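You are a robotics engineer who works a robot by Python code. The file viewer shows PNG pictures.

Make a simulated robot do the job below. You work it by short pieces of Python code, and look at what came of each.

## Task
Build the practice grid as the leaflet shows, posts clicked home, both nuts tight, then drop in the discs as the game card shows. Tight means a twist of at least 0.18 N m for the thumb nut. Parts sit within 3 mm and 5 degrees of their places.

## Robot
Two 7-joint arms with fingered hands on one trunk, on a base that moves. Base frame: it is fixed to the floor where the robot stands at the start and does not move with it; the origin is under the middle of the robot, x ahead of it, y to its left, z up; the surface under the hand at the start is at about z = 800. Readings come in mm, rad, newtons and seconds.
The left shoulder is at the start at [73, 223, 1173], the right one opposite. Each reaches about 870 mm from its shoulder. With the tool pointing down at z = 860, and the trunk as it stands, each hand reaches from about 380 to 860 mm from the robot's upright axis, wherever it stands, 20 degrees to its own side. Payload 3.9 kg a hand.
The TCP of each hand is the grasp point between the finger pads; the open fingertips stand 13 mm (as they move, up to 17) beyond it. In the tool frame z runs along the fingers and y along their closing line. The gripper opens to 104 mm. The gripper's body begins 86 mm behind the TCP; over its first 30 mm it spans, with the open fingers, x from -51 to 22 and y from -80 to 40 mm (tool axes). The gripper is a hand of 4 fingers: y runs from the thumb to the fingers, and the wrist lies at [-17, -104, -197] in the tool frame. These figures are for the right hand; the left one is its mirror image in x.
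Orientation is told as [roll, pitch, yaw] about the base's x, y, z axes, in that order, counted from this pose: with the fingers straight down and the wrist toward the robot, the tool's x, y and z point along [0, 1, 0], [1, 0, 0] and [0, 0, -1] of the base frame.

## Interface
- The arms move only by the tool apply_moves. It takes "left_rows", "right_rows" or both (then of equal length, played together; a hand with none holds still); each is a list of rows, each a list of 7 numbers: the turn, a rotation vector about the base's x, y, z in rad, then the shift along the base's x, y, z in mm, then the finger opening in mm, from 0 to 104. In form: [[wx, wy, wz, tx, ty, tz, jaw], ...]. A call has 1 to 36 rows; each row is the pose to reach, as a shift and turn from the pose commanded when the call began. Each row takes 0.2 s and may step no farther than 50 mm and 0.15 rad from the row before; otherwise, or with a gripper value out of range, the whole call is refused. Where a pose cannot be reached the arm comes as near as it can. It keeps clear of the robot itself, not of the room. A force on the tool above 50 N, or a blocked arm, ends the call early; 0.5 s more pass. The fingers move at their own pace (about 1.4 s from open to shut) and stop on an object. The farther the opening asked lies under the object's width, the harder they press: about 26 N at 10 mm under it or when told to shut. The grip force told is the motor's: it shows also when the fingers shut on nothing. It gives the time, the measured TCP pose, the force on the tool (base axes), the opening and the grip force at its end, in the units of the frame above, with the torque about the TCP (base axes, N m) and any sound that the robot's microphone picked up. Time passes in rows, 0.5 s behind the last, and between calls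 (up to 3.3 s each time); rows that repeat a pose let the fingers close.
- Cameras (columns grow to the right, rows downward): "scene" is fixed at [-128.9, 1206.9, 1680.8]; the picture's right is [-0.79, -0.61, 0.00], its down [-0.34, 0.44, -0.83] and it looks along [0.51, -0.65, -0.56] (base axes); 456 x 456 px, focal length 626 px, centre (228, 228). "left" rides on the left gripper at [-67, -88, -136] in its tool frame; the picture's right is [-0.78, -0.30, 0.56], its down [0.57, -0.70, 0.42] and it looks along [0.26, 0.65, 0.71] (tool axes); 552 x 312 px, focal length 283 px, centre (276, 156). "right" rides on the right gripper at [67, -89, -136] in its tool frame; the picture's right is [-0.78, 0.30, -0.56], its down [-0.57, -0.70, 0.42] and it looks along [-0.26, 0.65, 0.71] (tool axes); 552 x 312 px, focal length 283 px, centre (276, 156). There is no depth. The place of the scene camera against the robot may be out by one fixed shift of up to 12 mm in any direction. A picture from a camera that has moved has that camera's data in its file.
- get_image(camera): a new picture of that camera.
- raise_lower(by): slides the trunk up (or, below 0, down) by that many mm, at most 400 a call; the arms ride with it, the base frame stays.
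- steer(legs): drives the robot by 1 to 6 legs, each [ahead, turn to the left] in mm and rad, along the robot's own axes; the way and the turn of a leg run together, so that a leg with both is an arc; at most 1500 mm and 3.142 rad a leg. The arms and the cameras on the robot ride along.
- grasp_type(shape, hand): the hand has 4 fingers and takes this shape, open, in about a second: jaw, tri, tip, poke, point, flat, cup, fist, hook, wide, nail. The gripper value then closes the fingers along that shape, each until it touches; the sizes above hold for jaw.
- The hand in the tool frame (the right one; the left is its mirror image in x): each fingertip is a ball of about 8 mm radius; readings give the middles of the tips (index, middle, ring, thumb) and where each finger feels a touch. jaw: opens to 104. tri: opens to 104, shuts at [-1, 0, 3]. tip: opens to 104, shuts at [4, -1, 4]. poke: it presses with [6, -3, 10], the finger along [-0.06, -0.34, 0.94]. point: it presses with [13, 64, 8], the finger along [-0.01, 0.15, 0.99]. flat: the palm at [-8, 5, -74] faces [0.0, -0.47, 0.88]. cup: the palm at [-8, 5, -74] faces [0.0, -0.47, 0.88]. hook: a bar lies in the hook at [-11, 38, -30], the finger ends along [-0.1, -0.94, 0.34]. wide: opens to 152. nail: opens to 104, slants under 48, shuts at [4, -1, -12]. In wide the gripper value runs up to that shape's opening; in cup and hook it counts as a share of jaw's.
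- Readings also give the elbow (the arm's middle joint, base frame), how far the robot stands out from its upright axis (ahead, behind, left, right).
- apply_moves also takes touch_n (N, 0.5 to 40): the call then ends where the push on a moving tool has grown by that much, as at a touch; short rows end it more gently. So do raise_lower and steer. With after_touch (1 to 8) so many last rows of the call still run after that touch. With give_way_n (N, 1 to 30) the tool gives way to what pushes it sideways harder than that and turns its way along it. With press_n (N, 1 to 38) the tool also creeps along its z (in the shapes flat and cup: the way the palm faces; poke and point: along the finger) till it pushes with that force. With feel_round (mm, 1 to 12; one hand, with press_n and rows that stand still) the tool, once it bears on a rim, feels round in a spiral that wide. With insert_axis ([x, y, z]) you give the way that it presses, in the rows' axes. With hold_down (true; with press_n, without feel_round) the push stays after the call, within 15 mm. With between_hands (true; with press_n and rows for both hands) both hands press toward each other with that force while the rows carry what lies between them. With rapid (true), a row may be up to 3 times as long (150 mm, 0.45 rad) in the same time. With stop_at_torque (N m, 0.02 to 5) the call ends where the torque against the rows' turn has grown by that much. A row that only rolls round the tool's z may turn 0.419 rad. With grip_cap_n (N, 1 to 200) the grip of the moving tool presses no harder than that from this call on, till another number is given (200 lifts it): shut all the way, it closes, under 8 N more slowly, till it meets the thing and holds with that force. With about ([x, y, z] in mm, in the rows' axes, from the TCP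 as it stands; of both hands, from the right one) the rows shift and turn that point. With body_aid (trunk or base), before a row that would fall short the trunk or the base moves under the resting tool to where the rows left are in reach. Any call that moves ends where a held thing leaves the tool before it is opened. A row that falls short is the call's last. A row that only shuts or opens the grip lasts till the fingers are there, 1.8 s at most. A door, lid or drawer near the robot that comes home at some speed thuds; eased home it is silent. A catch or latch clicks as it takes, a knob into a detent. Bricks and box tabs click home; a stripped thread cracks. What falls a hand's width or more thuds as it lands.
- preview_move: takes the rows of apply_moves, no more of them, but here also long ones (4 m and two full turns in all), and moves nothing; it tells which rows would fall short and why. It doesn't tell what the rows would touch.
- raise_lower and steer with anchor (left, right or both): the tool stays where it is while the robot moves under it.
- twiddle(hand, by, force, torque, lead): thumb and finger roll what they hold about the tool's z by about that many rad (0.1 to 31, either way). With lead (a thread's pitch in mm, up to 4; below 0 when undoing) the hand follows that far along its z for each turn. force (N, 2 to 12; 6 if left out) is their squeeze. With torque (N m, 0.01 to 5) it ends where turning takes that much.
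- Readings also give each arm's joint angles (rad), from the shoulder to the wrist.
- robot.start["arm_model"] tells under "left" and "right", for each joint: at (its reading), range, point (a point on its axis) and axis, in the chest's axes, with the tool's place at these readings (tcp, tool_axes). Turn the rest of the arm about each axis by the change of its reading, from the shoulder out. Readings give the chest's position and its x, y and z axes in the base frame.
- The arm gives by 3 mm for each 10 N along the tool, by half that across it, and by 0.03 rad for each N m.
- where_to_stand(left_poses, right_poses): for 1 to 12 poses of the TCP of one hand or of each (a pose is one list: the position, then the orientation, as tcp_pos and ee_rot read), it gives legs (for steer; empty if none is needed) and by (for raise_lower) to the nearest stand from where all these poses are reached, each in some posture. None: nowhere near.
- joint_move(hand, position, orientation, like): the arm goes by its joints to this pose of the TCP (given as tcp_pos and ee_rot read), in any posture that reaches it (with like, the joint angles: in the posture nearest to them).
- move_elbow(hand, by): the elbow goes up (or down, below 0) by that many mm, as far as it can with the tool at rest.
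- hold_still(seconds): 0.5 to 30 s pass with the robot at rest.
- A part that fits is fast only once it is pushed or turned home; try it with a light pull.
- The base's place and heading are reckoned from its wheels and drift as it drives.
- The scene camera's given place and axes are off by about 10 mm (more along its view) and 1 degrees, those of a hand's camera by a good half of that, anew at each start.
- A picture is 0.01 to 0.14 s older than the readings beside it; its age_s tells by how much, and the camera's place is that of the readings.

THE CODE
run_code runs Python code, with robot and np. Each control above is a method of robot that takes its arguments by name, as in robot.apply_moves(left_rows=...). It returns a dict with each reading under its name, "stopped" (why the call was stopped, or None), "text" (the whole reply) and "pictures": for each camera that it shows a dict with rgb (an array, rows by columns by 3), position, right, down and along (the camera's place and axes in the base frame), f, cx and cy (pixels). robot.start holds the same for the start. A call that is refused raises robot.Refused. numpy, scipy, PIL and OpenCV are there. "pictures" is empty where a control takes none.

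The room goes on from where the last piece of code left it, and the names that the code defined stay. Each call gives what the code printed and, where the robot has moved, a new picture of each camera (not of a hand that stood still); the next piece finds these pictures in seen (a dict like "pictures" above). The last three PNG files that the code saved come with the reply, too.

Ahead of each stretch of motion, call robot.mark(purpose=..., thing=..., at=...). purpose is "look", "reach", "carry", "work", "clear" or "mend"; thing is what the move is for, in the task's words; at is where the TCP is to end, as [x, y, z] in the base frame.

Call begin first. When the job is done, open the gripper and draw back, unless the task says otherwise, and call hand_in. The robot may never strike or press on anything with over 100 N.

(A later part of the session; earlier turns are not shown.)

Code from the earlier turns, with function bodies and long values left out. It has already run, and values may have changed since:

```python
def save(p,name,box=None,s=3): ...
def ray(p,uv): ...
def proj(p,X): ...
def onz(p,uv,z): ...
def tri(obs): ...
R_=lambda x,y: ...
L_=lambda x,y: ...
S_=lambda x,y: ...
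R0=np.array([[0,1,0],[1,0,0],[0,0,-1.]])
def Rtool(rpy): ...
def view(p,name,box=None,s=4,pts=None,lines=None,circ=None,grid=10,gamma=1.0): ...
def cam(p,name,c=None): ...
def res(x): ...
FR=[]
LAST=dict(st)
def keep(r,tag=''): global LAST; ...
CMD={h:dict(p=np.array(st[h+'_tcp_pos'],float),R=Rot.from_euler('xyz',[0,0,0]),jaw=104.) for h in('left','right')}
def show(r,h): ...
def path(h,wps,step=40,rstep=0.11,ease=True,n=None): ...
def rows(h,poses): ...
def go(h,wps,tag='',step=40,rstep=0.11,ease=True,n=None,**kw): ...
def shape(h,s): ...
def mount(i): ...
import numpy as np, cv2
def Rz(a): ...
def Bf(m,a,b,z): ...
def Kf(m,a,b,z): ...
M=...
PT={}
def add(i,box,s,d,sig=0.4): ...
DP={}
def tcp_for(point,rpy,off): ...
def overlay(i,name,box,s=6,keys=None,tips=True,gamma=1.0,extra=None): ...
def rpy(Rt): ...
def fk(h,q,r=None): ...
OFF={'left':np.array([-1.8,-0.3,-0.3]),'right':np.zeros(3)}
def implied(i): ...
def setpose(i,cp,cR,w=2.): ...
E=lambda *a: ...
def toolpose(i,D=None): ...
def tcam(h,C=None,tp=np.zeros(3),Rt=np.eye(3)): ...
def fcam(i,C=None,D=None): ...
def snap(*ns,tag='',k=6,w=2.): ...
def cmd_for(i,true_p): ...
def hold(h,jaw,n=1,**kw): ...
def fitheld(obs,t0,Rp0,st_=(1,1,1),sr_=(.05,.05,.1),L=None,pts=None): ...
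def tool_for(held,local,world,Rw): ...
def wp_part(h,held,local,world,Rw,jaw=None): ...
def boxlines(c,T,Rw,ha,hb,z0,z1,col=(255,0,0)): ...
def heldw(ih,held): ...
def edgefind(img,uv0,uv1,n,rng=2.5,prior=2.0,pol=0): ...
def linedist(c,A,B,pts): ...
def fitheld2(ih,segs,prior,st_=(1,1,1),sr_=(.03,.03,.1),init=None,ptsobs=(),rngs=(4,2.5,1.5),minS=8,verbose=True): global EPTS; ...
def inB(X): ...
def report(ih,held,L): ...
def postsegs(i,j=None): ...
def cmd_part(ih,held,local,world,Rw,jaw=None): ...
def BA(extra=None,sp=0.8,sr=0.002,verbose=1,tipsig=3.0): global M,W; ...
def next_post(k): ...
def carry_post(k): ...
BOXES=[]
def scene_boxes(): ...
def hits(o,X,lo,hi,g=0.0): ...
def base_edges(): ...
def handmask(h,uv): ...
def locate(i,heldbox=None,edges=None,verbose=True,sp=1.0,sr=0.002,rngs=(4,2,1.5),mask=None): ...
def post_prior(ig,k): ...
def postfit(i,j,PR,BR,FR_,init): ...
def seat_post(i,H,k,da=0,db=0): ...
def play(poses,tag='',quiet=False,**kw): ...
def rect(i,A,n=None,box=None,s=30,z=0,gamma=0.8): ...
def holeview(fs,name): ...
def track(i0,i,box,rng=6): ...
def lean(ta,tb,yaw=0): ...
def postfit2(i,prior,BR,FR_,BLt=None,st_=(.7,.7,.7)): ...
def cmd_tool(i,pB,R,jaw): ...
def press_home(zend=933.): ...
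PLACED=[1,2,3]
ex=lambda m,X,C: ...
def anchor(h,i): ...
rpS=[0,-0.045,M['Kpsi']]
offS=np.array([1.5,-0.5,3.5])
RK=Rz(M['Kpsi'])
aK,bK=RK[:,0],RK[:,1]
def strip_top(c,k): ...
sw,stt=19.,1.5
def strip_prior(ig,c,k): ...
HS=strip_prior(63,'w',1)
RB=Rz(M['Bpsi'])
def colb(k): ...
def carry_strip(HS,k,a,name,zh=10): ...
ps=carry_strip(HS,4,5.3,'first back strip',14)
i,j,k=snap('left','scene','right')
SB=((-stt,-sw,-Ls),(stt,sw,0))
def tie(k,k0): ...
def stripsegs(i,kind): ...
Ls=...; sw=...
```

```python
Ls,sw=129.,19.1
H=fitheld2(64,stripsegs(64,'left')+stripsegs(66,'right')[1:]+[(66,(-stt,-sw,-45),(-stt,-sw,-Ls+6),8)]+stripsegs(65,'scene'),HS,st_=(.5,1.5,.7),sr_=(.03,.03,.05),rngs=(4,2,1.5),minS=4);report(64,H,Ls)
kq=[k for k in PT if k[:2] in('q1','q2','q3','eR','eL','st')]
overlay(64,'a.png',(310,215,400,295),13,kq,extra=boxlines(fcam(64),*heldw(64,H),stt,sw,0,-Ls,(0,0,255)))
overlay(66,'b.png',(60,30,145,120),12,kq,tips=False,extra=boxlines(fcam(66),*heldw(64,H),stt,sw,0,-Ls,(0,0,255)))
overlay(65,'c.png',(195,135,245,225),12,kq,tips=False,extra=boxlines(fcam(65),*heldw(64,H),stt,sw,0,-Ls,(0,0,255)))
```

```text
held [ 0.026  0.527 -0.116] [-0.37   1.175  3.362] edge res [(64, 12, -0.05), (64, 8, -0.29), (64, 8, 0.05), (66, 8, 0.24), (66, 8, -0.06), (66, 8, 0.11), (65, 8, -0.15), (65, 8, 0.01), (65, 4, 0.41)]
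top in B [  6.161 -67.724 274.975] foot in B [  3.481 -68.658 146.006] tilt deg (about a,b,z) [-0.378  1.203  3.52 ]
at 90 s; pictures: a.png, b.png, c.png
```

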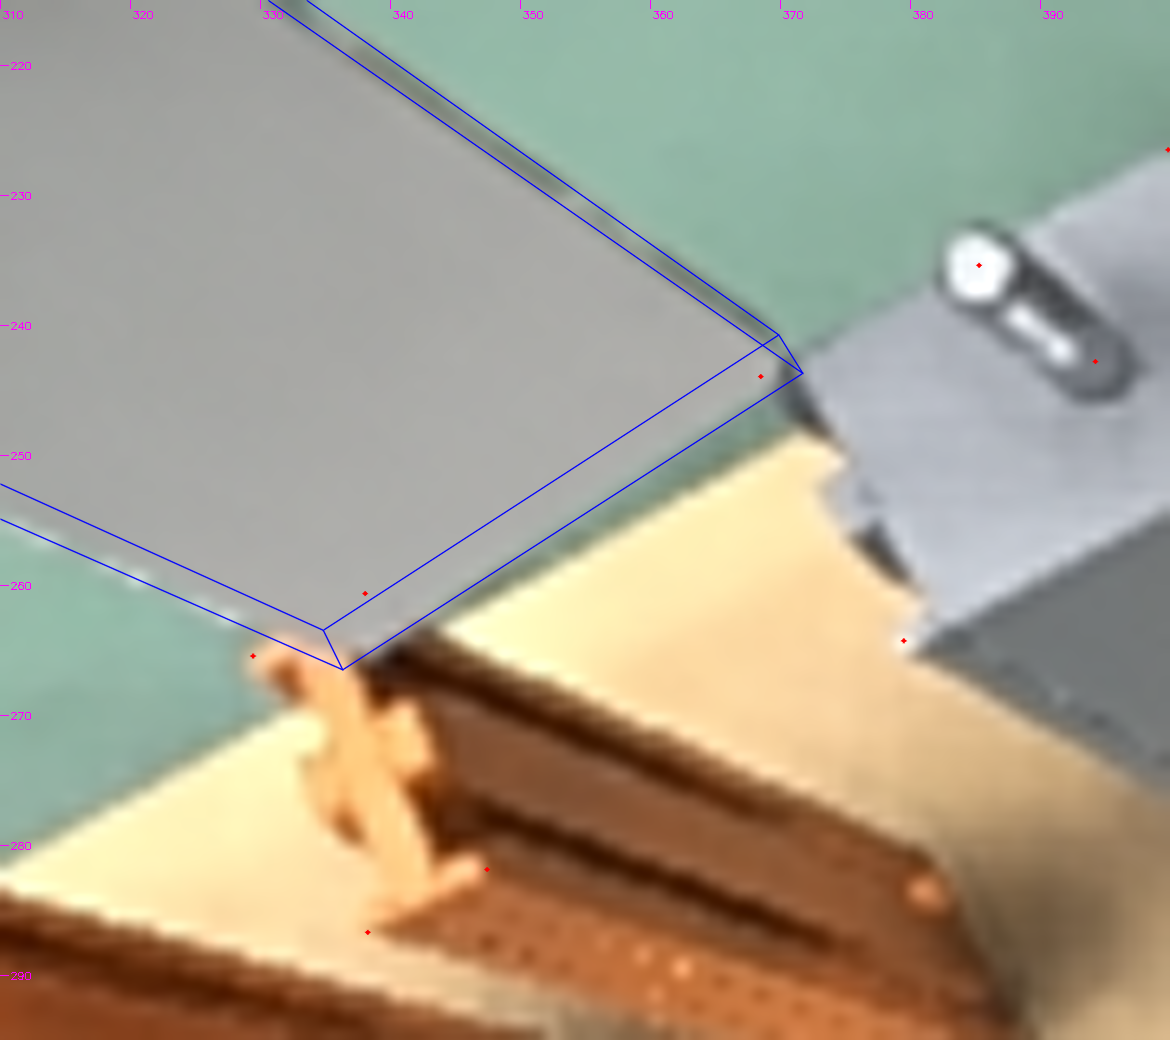

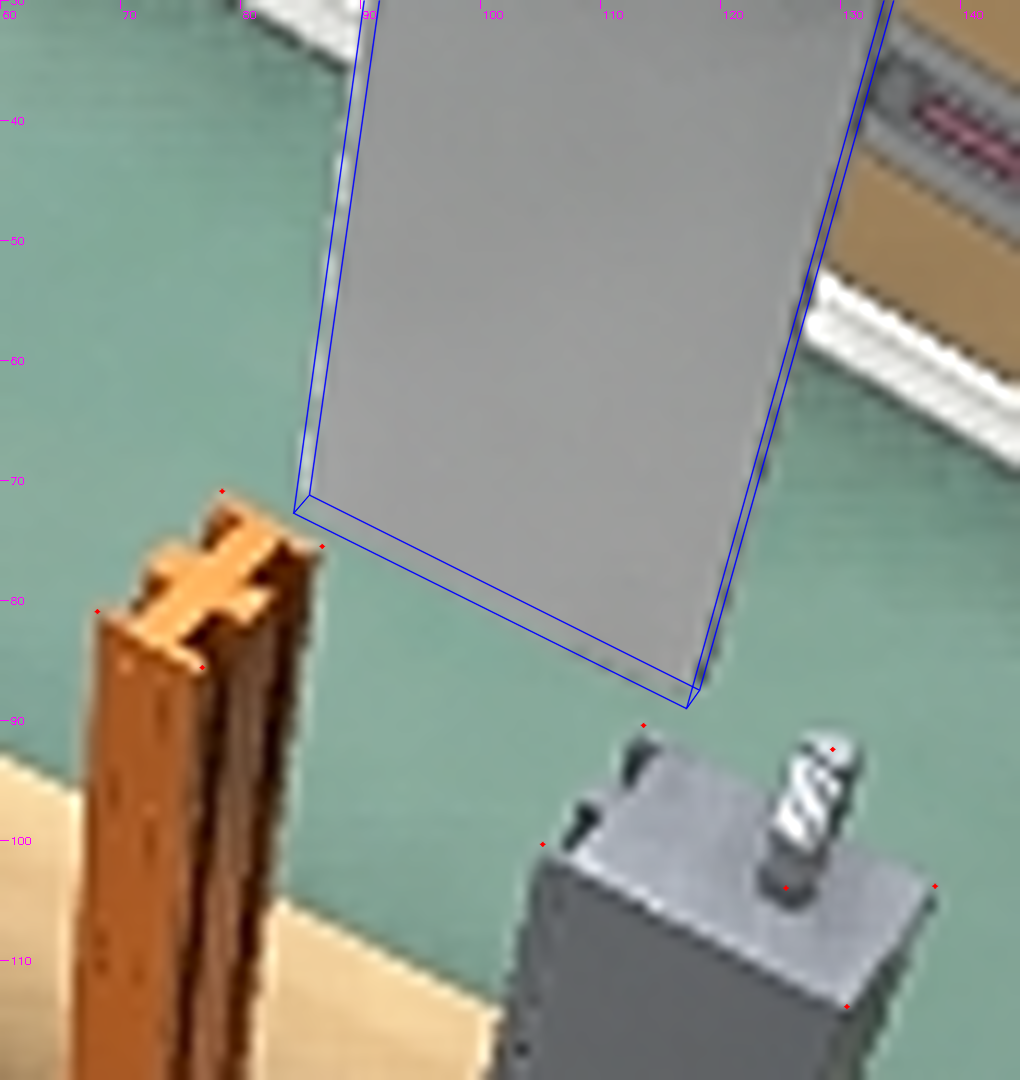

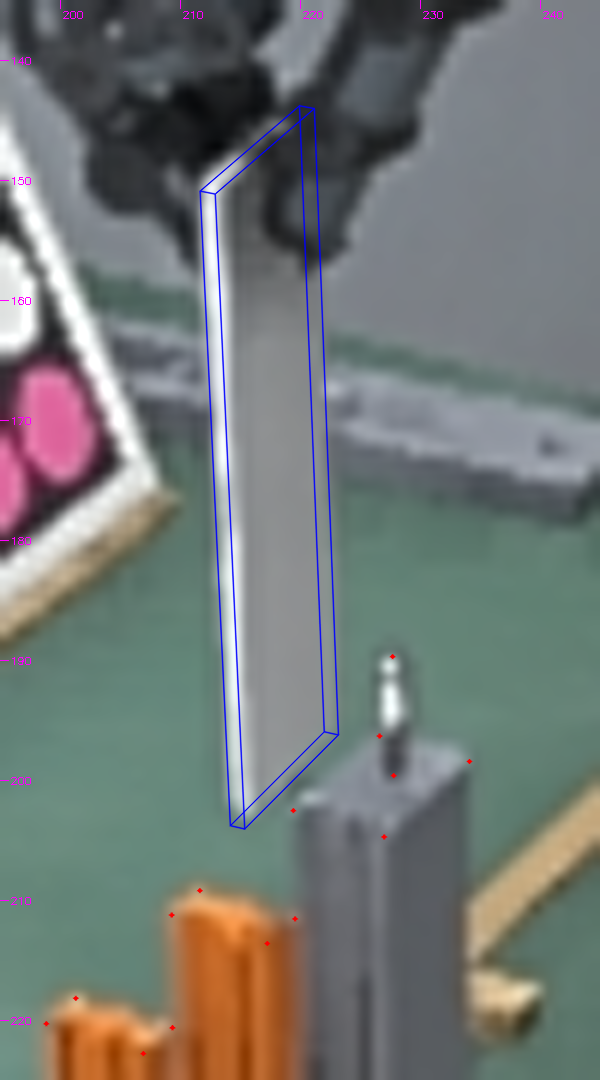

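```python
anchor('left',64)
def feed_strip(i,H,k,a,name,zs=(8,4,2,0,-2,-5,-9)):
    w=[cmd_part(i,H,(0,0,-Ls),Bf(M,a,colb(k),M['H']+z),RB,0) for z in zs]
    robot.mark(purpose='carry',thing=name,at=(w[-1][0]+[0,0,-95]).tolist())
    return play({'left':w},touch_n=2.5)
r=feed_strip(64,H,4,5.3,'first back strip')
i,j,k=snap('left','scene','right');tie(k,1);report(i,H,Ls)
overlay(i,'a.png',(310,215,400,295),12,kq,extra=boxlines(fcam(i),*heldw(i,H),stt,sw,0,-Ls,(0,0,255)))
overlay(k,'b.png',(60,30,145,120),10,kq,tips=False)
```

```text
anchor [ 1.183 -2.685  1.808]
{'t': 92.1, 'stopped': None, 'left_tcp_pos': [623.4, 261.6, 1061.8], 'left_ee_rot': [0.007, -0.062, 0.078], 'left_force': [1.0, -0.4, 0.0], 'left_torque': [-0.07, -0.03, 0.01], 'left_opening': 0.0, 'left_gripper_force': 26.4, 'left_fingertips': [[-7.1, 7.5, 2.7], [11.3, 6.0, 2.9], [29.9, -4.0, -63.7], [0.0, -6.9, 2.1]], 'left_touch': [[-8.2, 2.2, 3.4], [11.0, 1.8, 3.1], None, [0.0, -0.9, 3.2]], 'left_elbow': [248.9, 445.6, 1094.1]}
left joints allow a turn about the tool's z of: [2.618, -2.618]
cmd [ 625.213  261.419 1063.45 ]
frames {'left': 67, 'scene': 68, 'right': 69}
top in B [  5.188 -64.842 249.863] foot in B [  5.276 -64.825 120.863] tilt deg (about a,b,z) [ 0.007 -0.039 -0.002]
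at 92 s; pictures: scene, left, a.png, b.png
```

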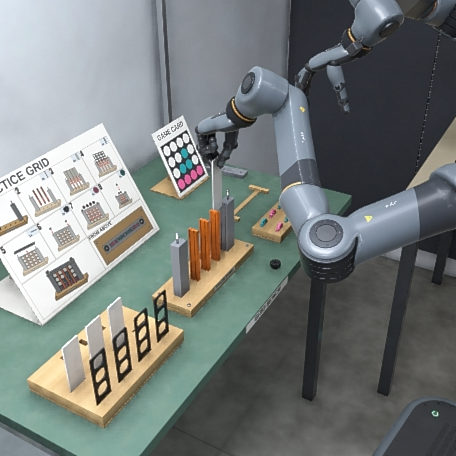

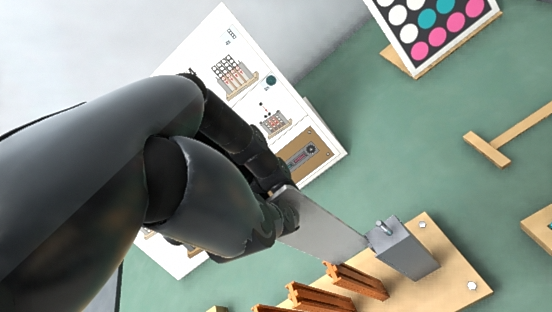

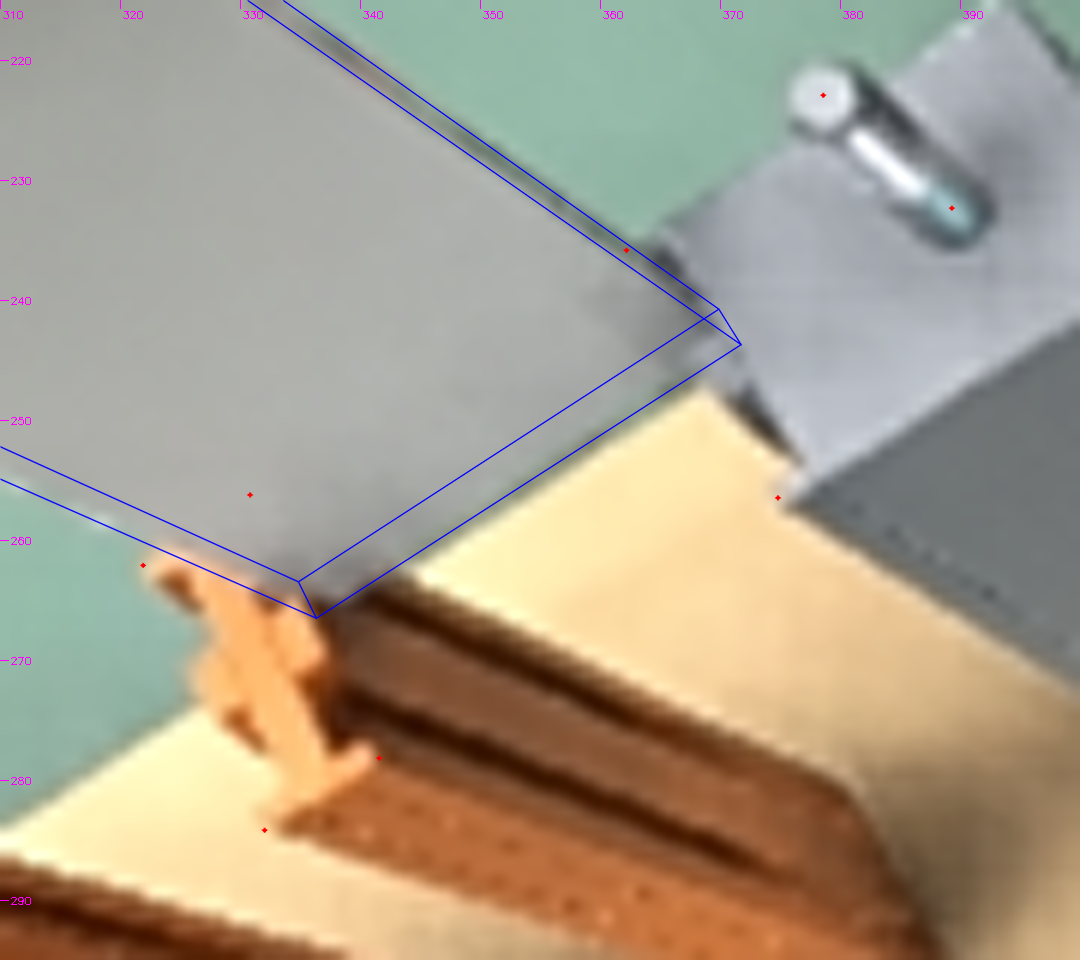

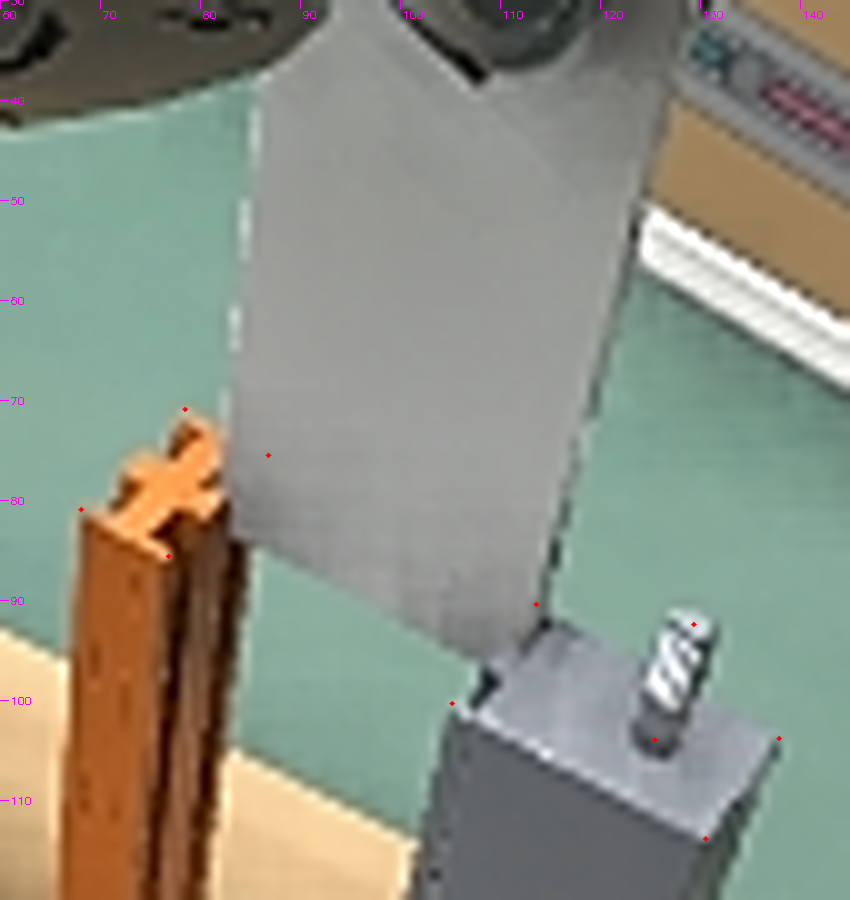

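```python
def slide_strip(depth_now,zend=26.):
    c=CMD['left'];d=depth_now-zend;n=int(np.ceil(d/10))
    r=play({'left':[(c['p']+[0,0,-d*(q+1)/n],c['R'],0) for q in range(n)]},touch_n=8)
    if r['stopped']: return False
    c=CMD['left']
    robot.mark(purpose='clear',thing='strip',at=(c['p']+[0,0,50]).tolist())
    r=play({'left':[(c['p'],c['R'],22)]})
    return True
print(slide_strip(121.))
i,j=snap('left','scene')
overlay(i,'a.png',(230,100,552,312),4,kq)
overlay(j,'b.png',(165,160,265,300),8,[],tips=False)
```

```text
{'t': 96.2, 'stopped': None, 'left_tcp_pos': [624.0, 262.0, 966.7], 'left_ee_rot': [0.008, -0.064, 0.08], 'left_force': [2.1, 0.5, 0.3], 'left_torque': [0.02, -0.04, -0.07], 'left_opening': 0.0, 'left_gripper_force': 26.0, 'left_fingertips': [[-7.1, 7.5, 2.7], [11.3, 6.0, 2.9], [29.9, -4.0, -63.7], [0.0, -6.9, 2.1]], 'left_touch': [[-8.6, 1.7, 3.1], [11.5, 1.0, 3.0], None, [-0.2, -1.2, 3.4]], 'left_elbow': [222.3, 450.2, 1058.9]}
left joints allow a turn about the tool's z of: [3.665, -2.094]
cmd [625.213 261.419 968.45 ]
{'t': 97.6, 'stopped': None, 'left_tcp_pos': [624.1, 262.1, 966.4], 'left_ee_rot': [0.007, -0.062, 0.08], 'left_force': [-1.1, 0.2, -0.9], 'left_mean force': [0.71, 0.19, 0.23], 'left_torque': [0.0, -0.01, -0.01], 'left_opening': 23.2, 'left_gripper_force': 0.0, 'left_fingertips': [[-8.5, 18.5, 4.0], [11.6, 18.7, 3.8], [29.6, -7.8, -55.8], [0.0, -19.0, 3.6]], 'left_elbow': [220.0, 448.0, 1055.6]}
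left joints allow a turn about the tool's z of: [3.665, -2.094]
cmd [625.213 261.419 968.45 ]
True
frames {'left': 70, 'scene': 71}
at 98 s; pictures: scene, left, a.png, b.png
```

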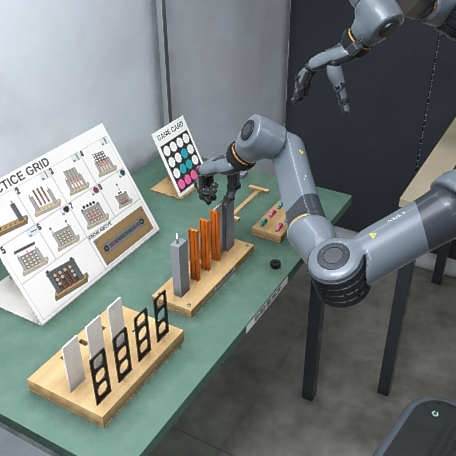

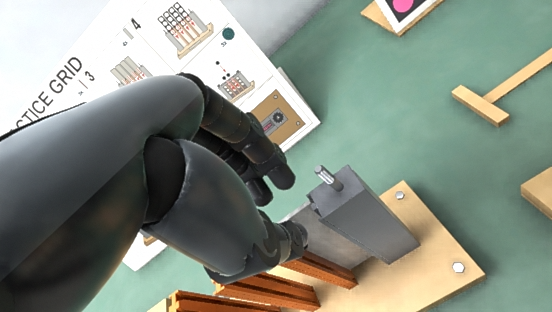

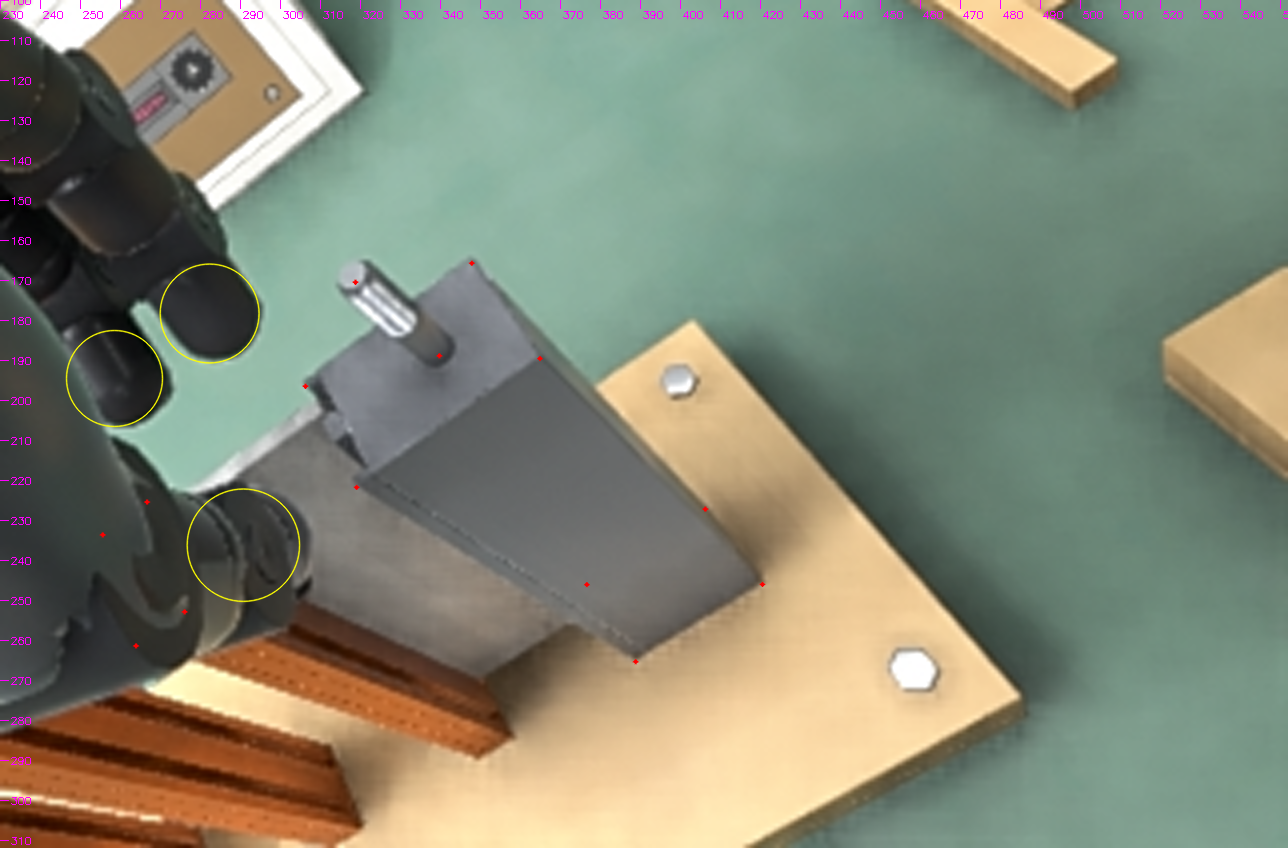

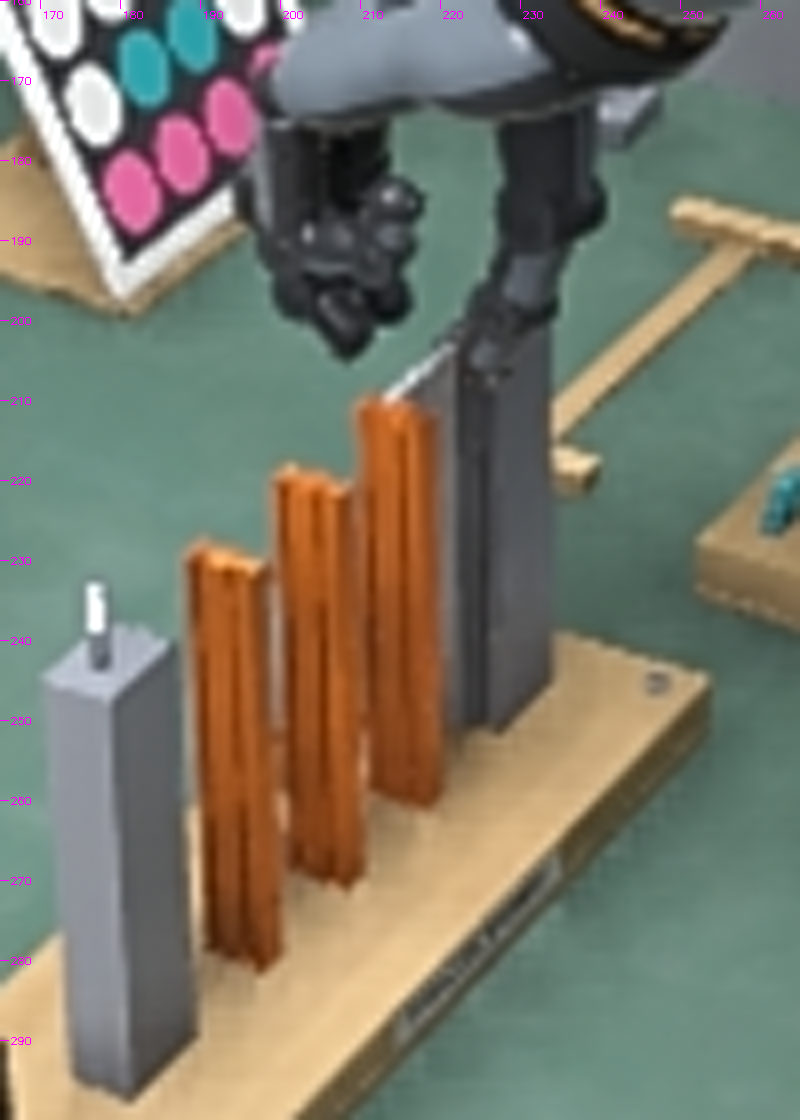

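```python
BOXES.append(((3.8,colb(4)-19,0),(6.8,colb(4)+19,129)))
_be=base_edges
def base_edges():
    S=_be();m=M
    for n,k in enumerate(PLACED):
        b=(k-2)*m['p']+m['qb%d'%k];a=m['qa%d'%k];qa,qb,H_=m['qa'],m['qb'],m['H'];own=4+n
        S+=[((a-qa,b-qb,H_),(a-qa,b+qb,H_),own),((a+qa,b-qb,H_),(a+qa,b+qb,H_),own),((-qa,b+qb,0),(a-qa,b+qb,H_),own),((-qa,b-qb,0),(a-qa,b-qb,H_),own)]
    return S
def fetch_strip(c_,k,name,depth=13,db=0.):
    c=CMD['left']
    g=tcp_for(strip_top(c_,k)+[0,0,-depth]+db*bK,rpS,offS)-OFF['left']
    robot.mark(purpose='reach',thing=name,at=g.tolist())
    pb=inB(c['p']);over=Bf(M,pb[0],118,0);over[2]=1003
    w=[(np.r_[c['p'][:2],990],None,22)]+([(Bf(M,pb[0],70,1003-M['Bz']),None,22)] if pb[1]<50 else [(np.r_[c['p'][:2],1003],None,22)])+[(over,rpS,22),(g+[0,0,55]-25*bK,rpS,22),(g+[0,0,32],rpS,22)]
    ps=path('left',w,step=40,ease=False)
    ps+=[(g+[0,0,z],E(*rpS),22) for z in (20,10,3,0)]+[(g,E(*rpS),0)]*2
    r=play({'left':ps})
    return snap('left')
def hover_fit(i,j,k,prior,init):
    locate(i,(init,)+SB)
    H=fitheld2(i,stripsegs(i,'left')+stripsegs(j,'scene'),prior,init=init,st_=(.5,1.2,.5),sr_=(.03,.03,.07),rngs=(4,2,1.5),minS=4);report(i,H,Ls)
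    L=boxlines(fcam(i),*heldw(i,H),stt,sw,0,-Ls,(0,0,255))
    overlay(i,'a.png',(295,195,415,295),10,kq,extra=L)
    uv=proj(fcam(j),heldw(i,H)[0]+[0,0,-Ls]).astype(int)
    overlay(j,'c.png',(uv[0]-25,uv[1]-60,uv[0]+25,uv[1]+25),10,kq,tips=False,extra=boxlines(fcam(j),*heldw(i,H),stt,sw,0,-Ls,(0,0,255)))
    uv=proj(fcam(k),heldw(i,H)[0]+[0,0,-Ls]).astype(int)
    overlay(k,'b.png',(uv[0]-42,uv[1]-45,uv[0]+42,uv[1]+35),10,kq,tips=False,extra=boxlines(fcam(k),*heldw(i,H),stt,sw,0,-Ls,(0,0,255)))
    return H
SB=((-stt,-sw,-Ls),(stt,sw,0));HW=H
ig=fetch_strip('w',2,'second back strip')
PRS=strip_prior(ig,'w',2);print(PRS[0],HS[0],HW[0])
assert LAST['left_gripper_force']>15 and sum(t is not None for t in LAST['left_touch'])>=3
r=play({'left':carry_strip(HW,3,5.3,'second back strip',10)})
i,j,k=snap('left','scene','right');tie(k,1)
H=hover_fit(i,j,k,PRS,HW)
```

```text
{'t': 102.4, 'stopped': None, 'left_tcp_pos': [578.7, 624.8, 923.5], 'left_ee_rot': [0.0, -0.049, 0.13], 'left_force': [1.1, 0.0, -0.3], 'left_mean force': [0.63, -0.07, 0.28], 'left_torque': [0.01, -0.05, -0.03], 'left_opening': 0.1, 'left_gripper_force': 26.6, 'left_fingertips': [[-6.9, 6.1, 3.5], [11.1, 5.0, 3.2], [29.9, -8.0, -57.2], [-0.6, -7.5, 1.5]], 'left_touch': [[-6.9, 1.4, 2.8], [11.1, 0.0, 3.6], None, [-0.3, -2.3, 1.7]], 'left_elbow': [138.8, 493.6, 1089.8]}
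left joints allow a turn about the tool's z of: [0.873, -2.269]
cmd [580.062 625.048 925.099]
frames {'left': 72}
[  0.781   0.215 -10.131] [ 2.165  0.215 -9.707] [ 2.692  0.237 -9.591]
{'t': 106.1, 'stopped': None, 'left_tcp_pos': [617.6, 303.6, 1082.2], 'left_ee_rot': [0.003, -0.063, 0.077], 'left_force': [-0.2, -0.2, -0.8], 'left_torque': [0.01, 0.01, -0.01], 'left_opening': 0.1, 'left_gripper_force': 26.4, 'left_fingertips': [[-6.9, 6.1, 3.5], [11.2, 3.7, 4.1], [29.9, -3.8, -64.4], [-0.9, -7.5, 1.8]], 'left_touch': [[-8.2, 1.8, 2.3], [11.2, -0.8, 3.2], None, [-0.1, -2.5, 2.2]], 'left_elbow': [219.7, 474.5, 1130.8]}
left joints allow a turn about the tool's z of: [2.269, -2.793]
cmd [ 619.397  304.539 1082.45 ]
frames {'left': 73, 'scene': 74, 'right': 75}
locate 73 [-1.3  2.7  0.2 -0.6 -0.1 -0. ] true-cmd [-2.3 -0.   0.1] [(17, 0.1), (17, 0.1), (21, 0.2), (3, -0.1), (10, 0.3), (6, -0.2), (10, 0.0), (11, -0.1), (8, 0.1), (1, -0.0), (1, 0.2), (12, 0.2), (11, 0.2), (1, -0.0), (14, 0.2), (13, -0.4), (2, -0.0)]
held [-0.305 -0.058  0.094] [-0.476  2.964  4.673] edge res [(73, 12, -0.08), (73, 8, 0.03), (73, 8, -0.02), (74, 8, -0.38), (74, 8, 0.34), (74, 4, 0.39)]
top in B [  4.045 -23.408 270.622] foot in B [ -0.92  -23.927 141.719] tilt deg (about a,b,z) [-0.2    2.209  1.59 ]
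at 106 s; pictures: scene, left, a.png, c.png, b.png
```

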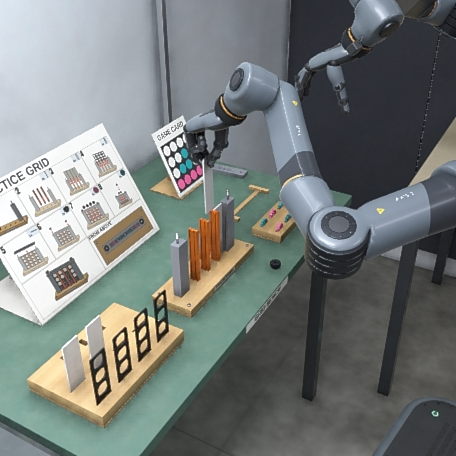

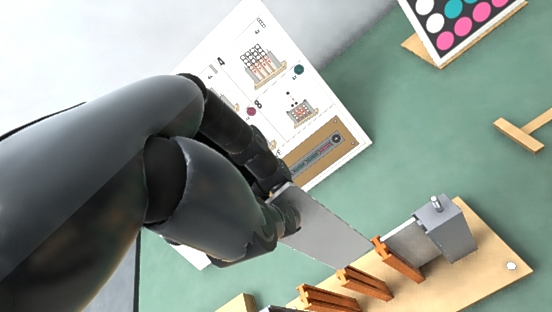

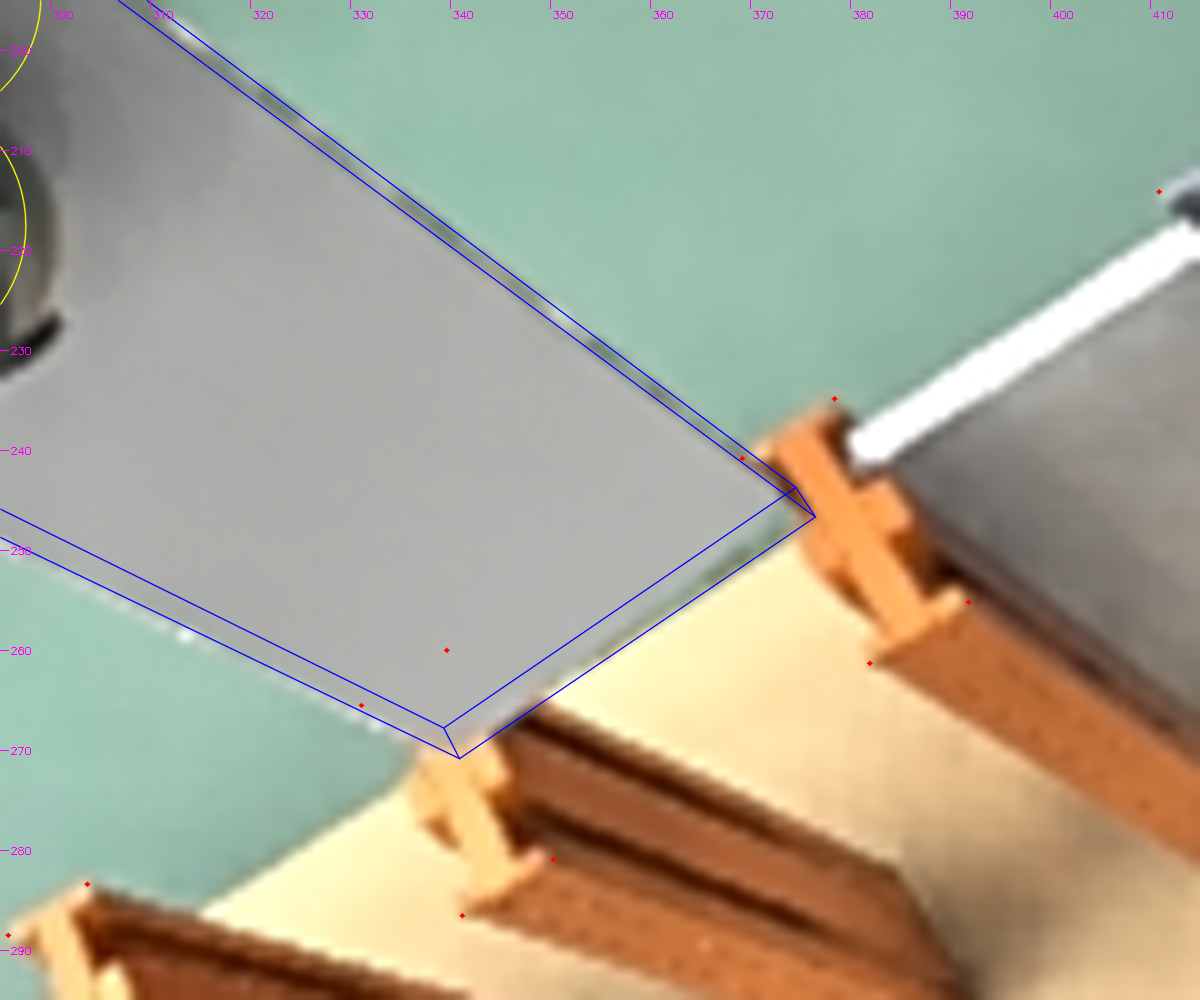

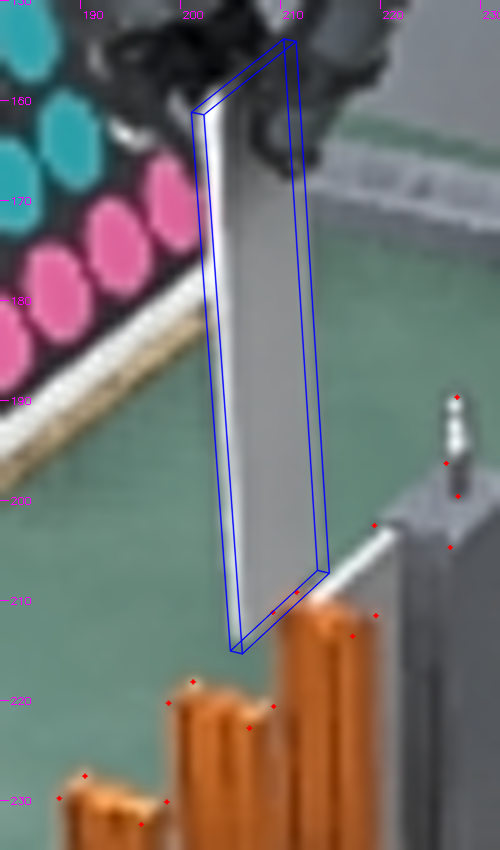

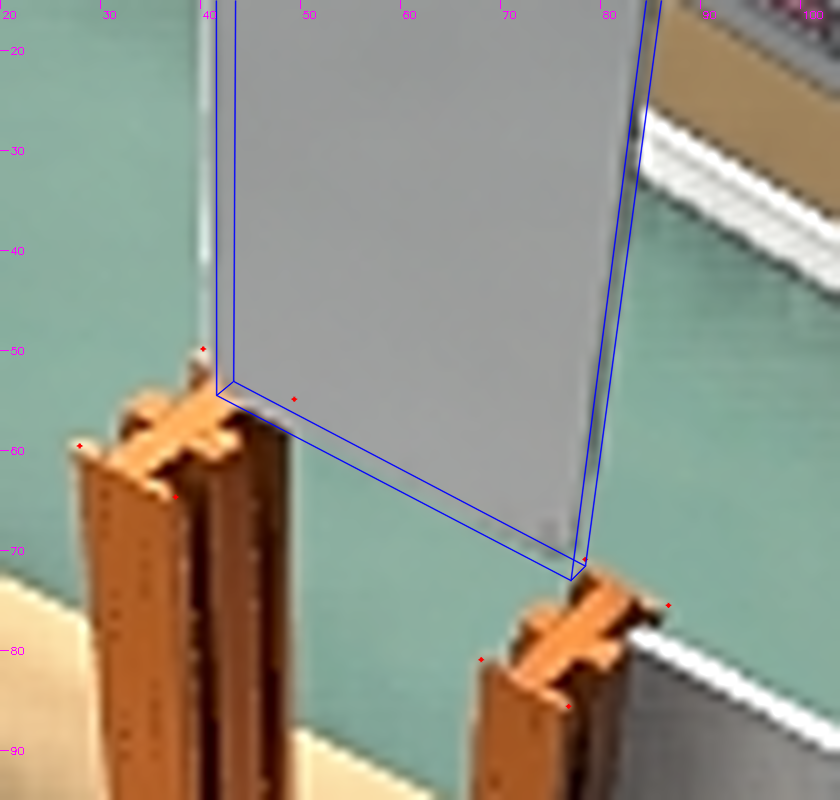

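```python
def rsegs(k): return stripsegs(k,'right')[1:]+[(k,(-stt,-sw,-45),(-stt,-sw,-Ls+6),8)]
def showfit(i,j,k,H):
    overlay(i,'a.png',(295,195,415,295),9,kq,extra=boxlines(fcam(i),*heldw(i,H),stt,sw,0,-Ls,(0,0,255)))
    uv=proj(fcam(k),heldw(i,H)[0]+[0,0,-Ls]).astype(int)
    overlay(k,'b.png',(uv[0]-42,uv[1]-45,uv[0]+42,uv[1]+35),10,kq,tips=False,extra=boxlines(fcam(k),*heldw(i,H),stt,sw,0,-Ls,(0,0,255)))
H=fitheld2(i,stripsegs(i,'left')[:2]+rsegs(k)+stripsegs(j,'scene'),PRS,init=H,st_=(.6,1.2,.6),sr_=(.03,.04,.07),rngs=(3,2,1.5),minS=4);report(i,H,Ls)
showfit(i,j,k,H)
```

```text
held [-0.358 -0.26   0.369] [-0.064  2.802  5.515] edge res [(73, 12, -0.24), (73, 8, -0.36), (75, 8, 0.08), (75, 8, 0.11), (75, 8, 0.37), (74, 8, -0.43), (74, 8, 0.07), (74, 4, 0.19)]
top in B [  3.977 -23.608 270.895] foot in B [ -0.609 -23.251 141.978] tilt deg (about a,b,z) [0.202 2.034 2.434]
at 106 s; pictures: a.png, b.png
```

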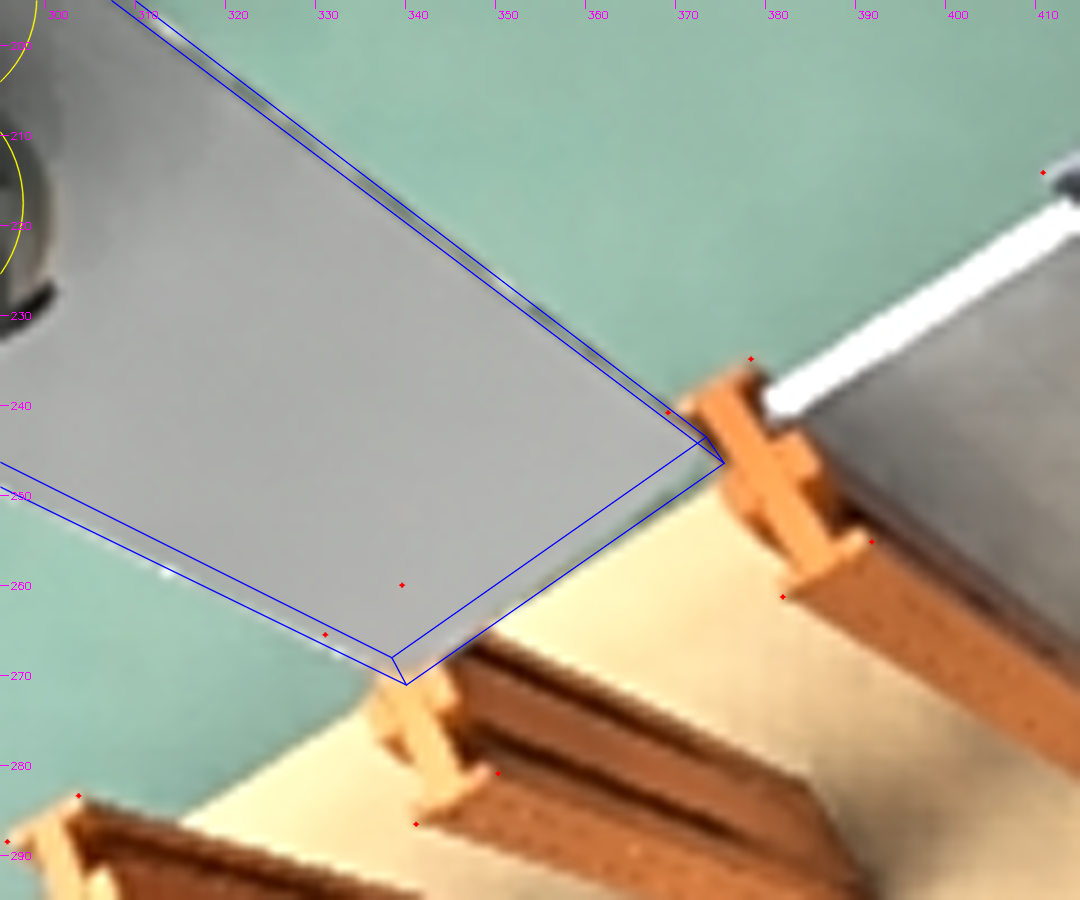

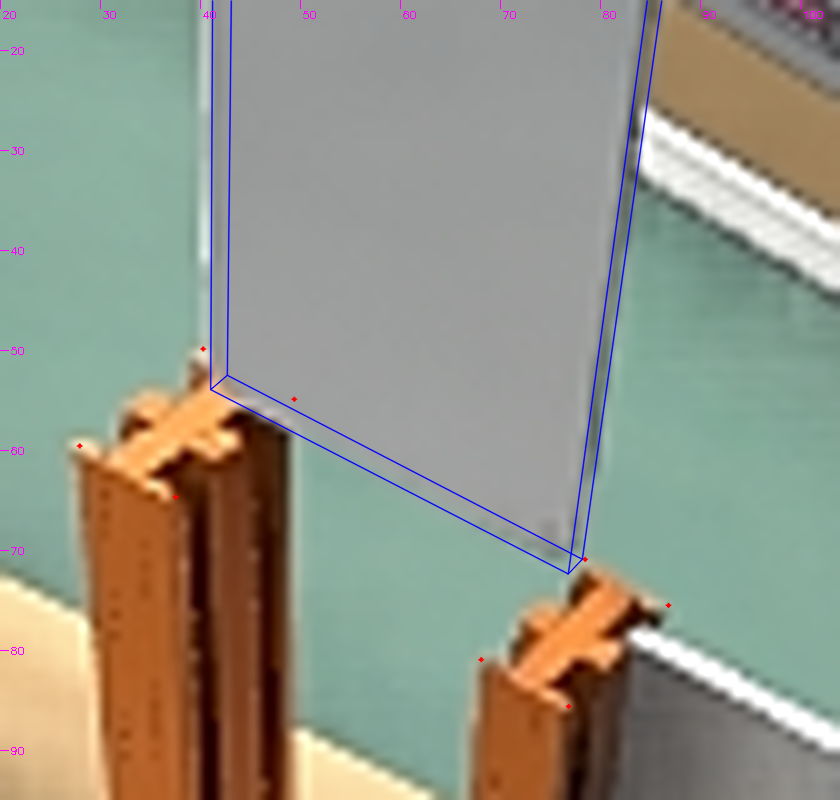

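```python
def feed_and_look(i,H,k_,a,name,db=0):
    anchor('left',i)
    w=[cmd_part(i,H,(0,0,-Ls),Bf(M,a,colb(k_)+db,M['H']+z),RB,0) for z in (8,5,2.5,0,-2,-5,-9)]
    robot.mark(purpose='carry',thing=name,at=(w[-1][0]+[0,0,-95]).tolist())
    r=play({'left':w},touch_n=2.5)
    i,j,k=snap('left','scene','right',w=2 if not r['stopped'] else .5);tie(k,1);locate(i,(H,)+SB);report(i,H,Ls)
    showfit(i,j,k,H);return i,j,k
i,j,k=feed_and_look(i,H,3,5.1,'second back strip',-0.2)
```

```text
anchor [-0.838  0.169  0.447]
{'t': 108.0, 'stopped': None, 'left_tcp_pos': [617.0, 307.8, 1061.4], 'left_ee_rot': [0.003, -0.099, 0.037], 'left_force': [0.4, -0.2, 0.0], 'left_torque': [-0.01, -0.03, 0.01], 'left_opening': 0.1, 'left_gripper_force': 26.0, 'left_fingertips': [[-6.9, 6.1, 3.5], [11.2, 3.7, 4.1], [29.9, -3.8, -64.4], [-0.9, -7.5, 1.8]], 'left_touch': [[-7.5, 2.5, 3.0], [11.4, -1.2, 2.7], None, [0.2, -2.1, 1.4]], 'left_elbow': [207.4, 474.3, 1122.4]}
left joints allow a turn about the tool's z of: [3.491, -2.793]
cmd [ 619.806  306.467 1062.596]
frames {'left': 76, 'scene': 77, 'right': 78}
locate 76 [-1.4  0.3  1.3 -0.2  0.8  0.1] true-cmd [-2.3  1.5 -0.6] [(5, 0.1), (16, 0.0), (20, 0.1), (4, -0.0), (11, 0.3), (6, 0.3), (14, 0.2), (13, -0.1), (8, 0.1), (2, 0.2), (1, 0.2), (14, 0.1), (14, -0.1), (1, -0.1), (15, -0.3), (16, 1.2)]
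top in B [  4.485 -20.106 250.256] foot in B [  4.883 -20.293 121.257] tilt deg (about a,b,z) [-0.083 -0.177  0.158]
at 108 s; pictures: scene, left, a.png, b.png
```

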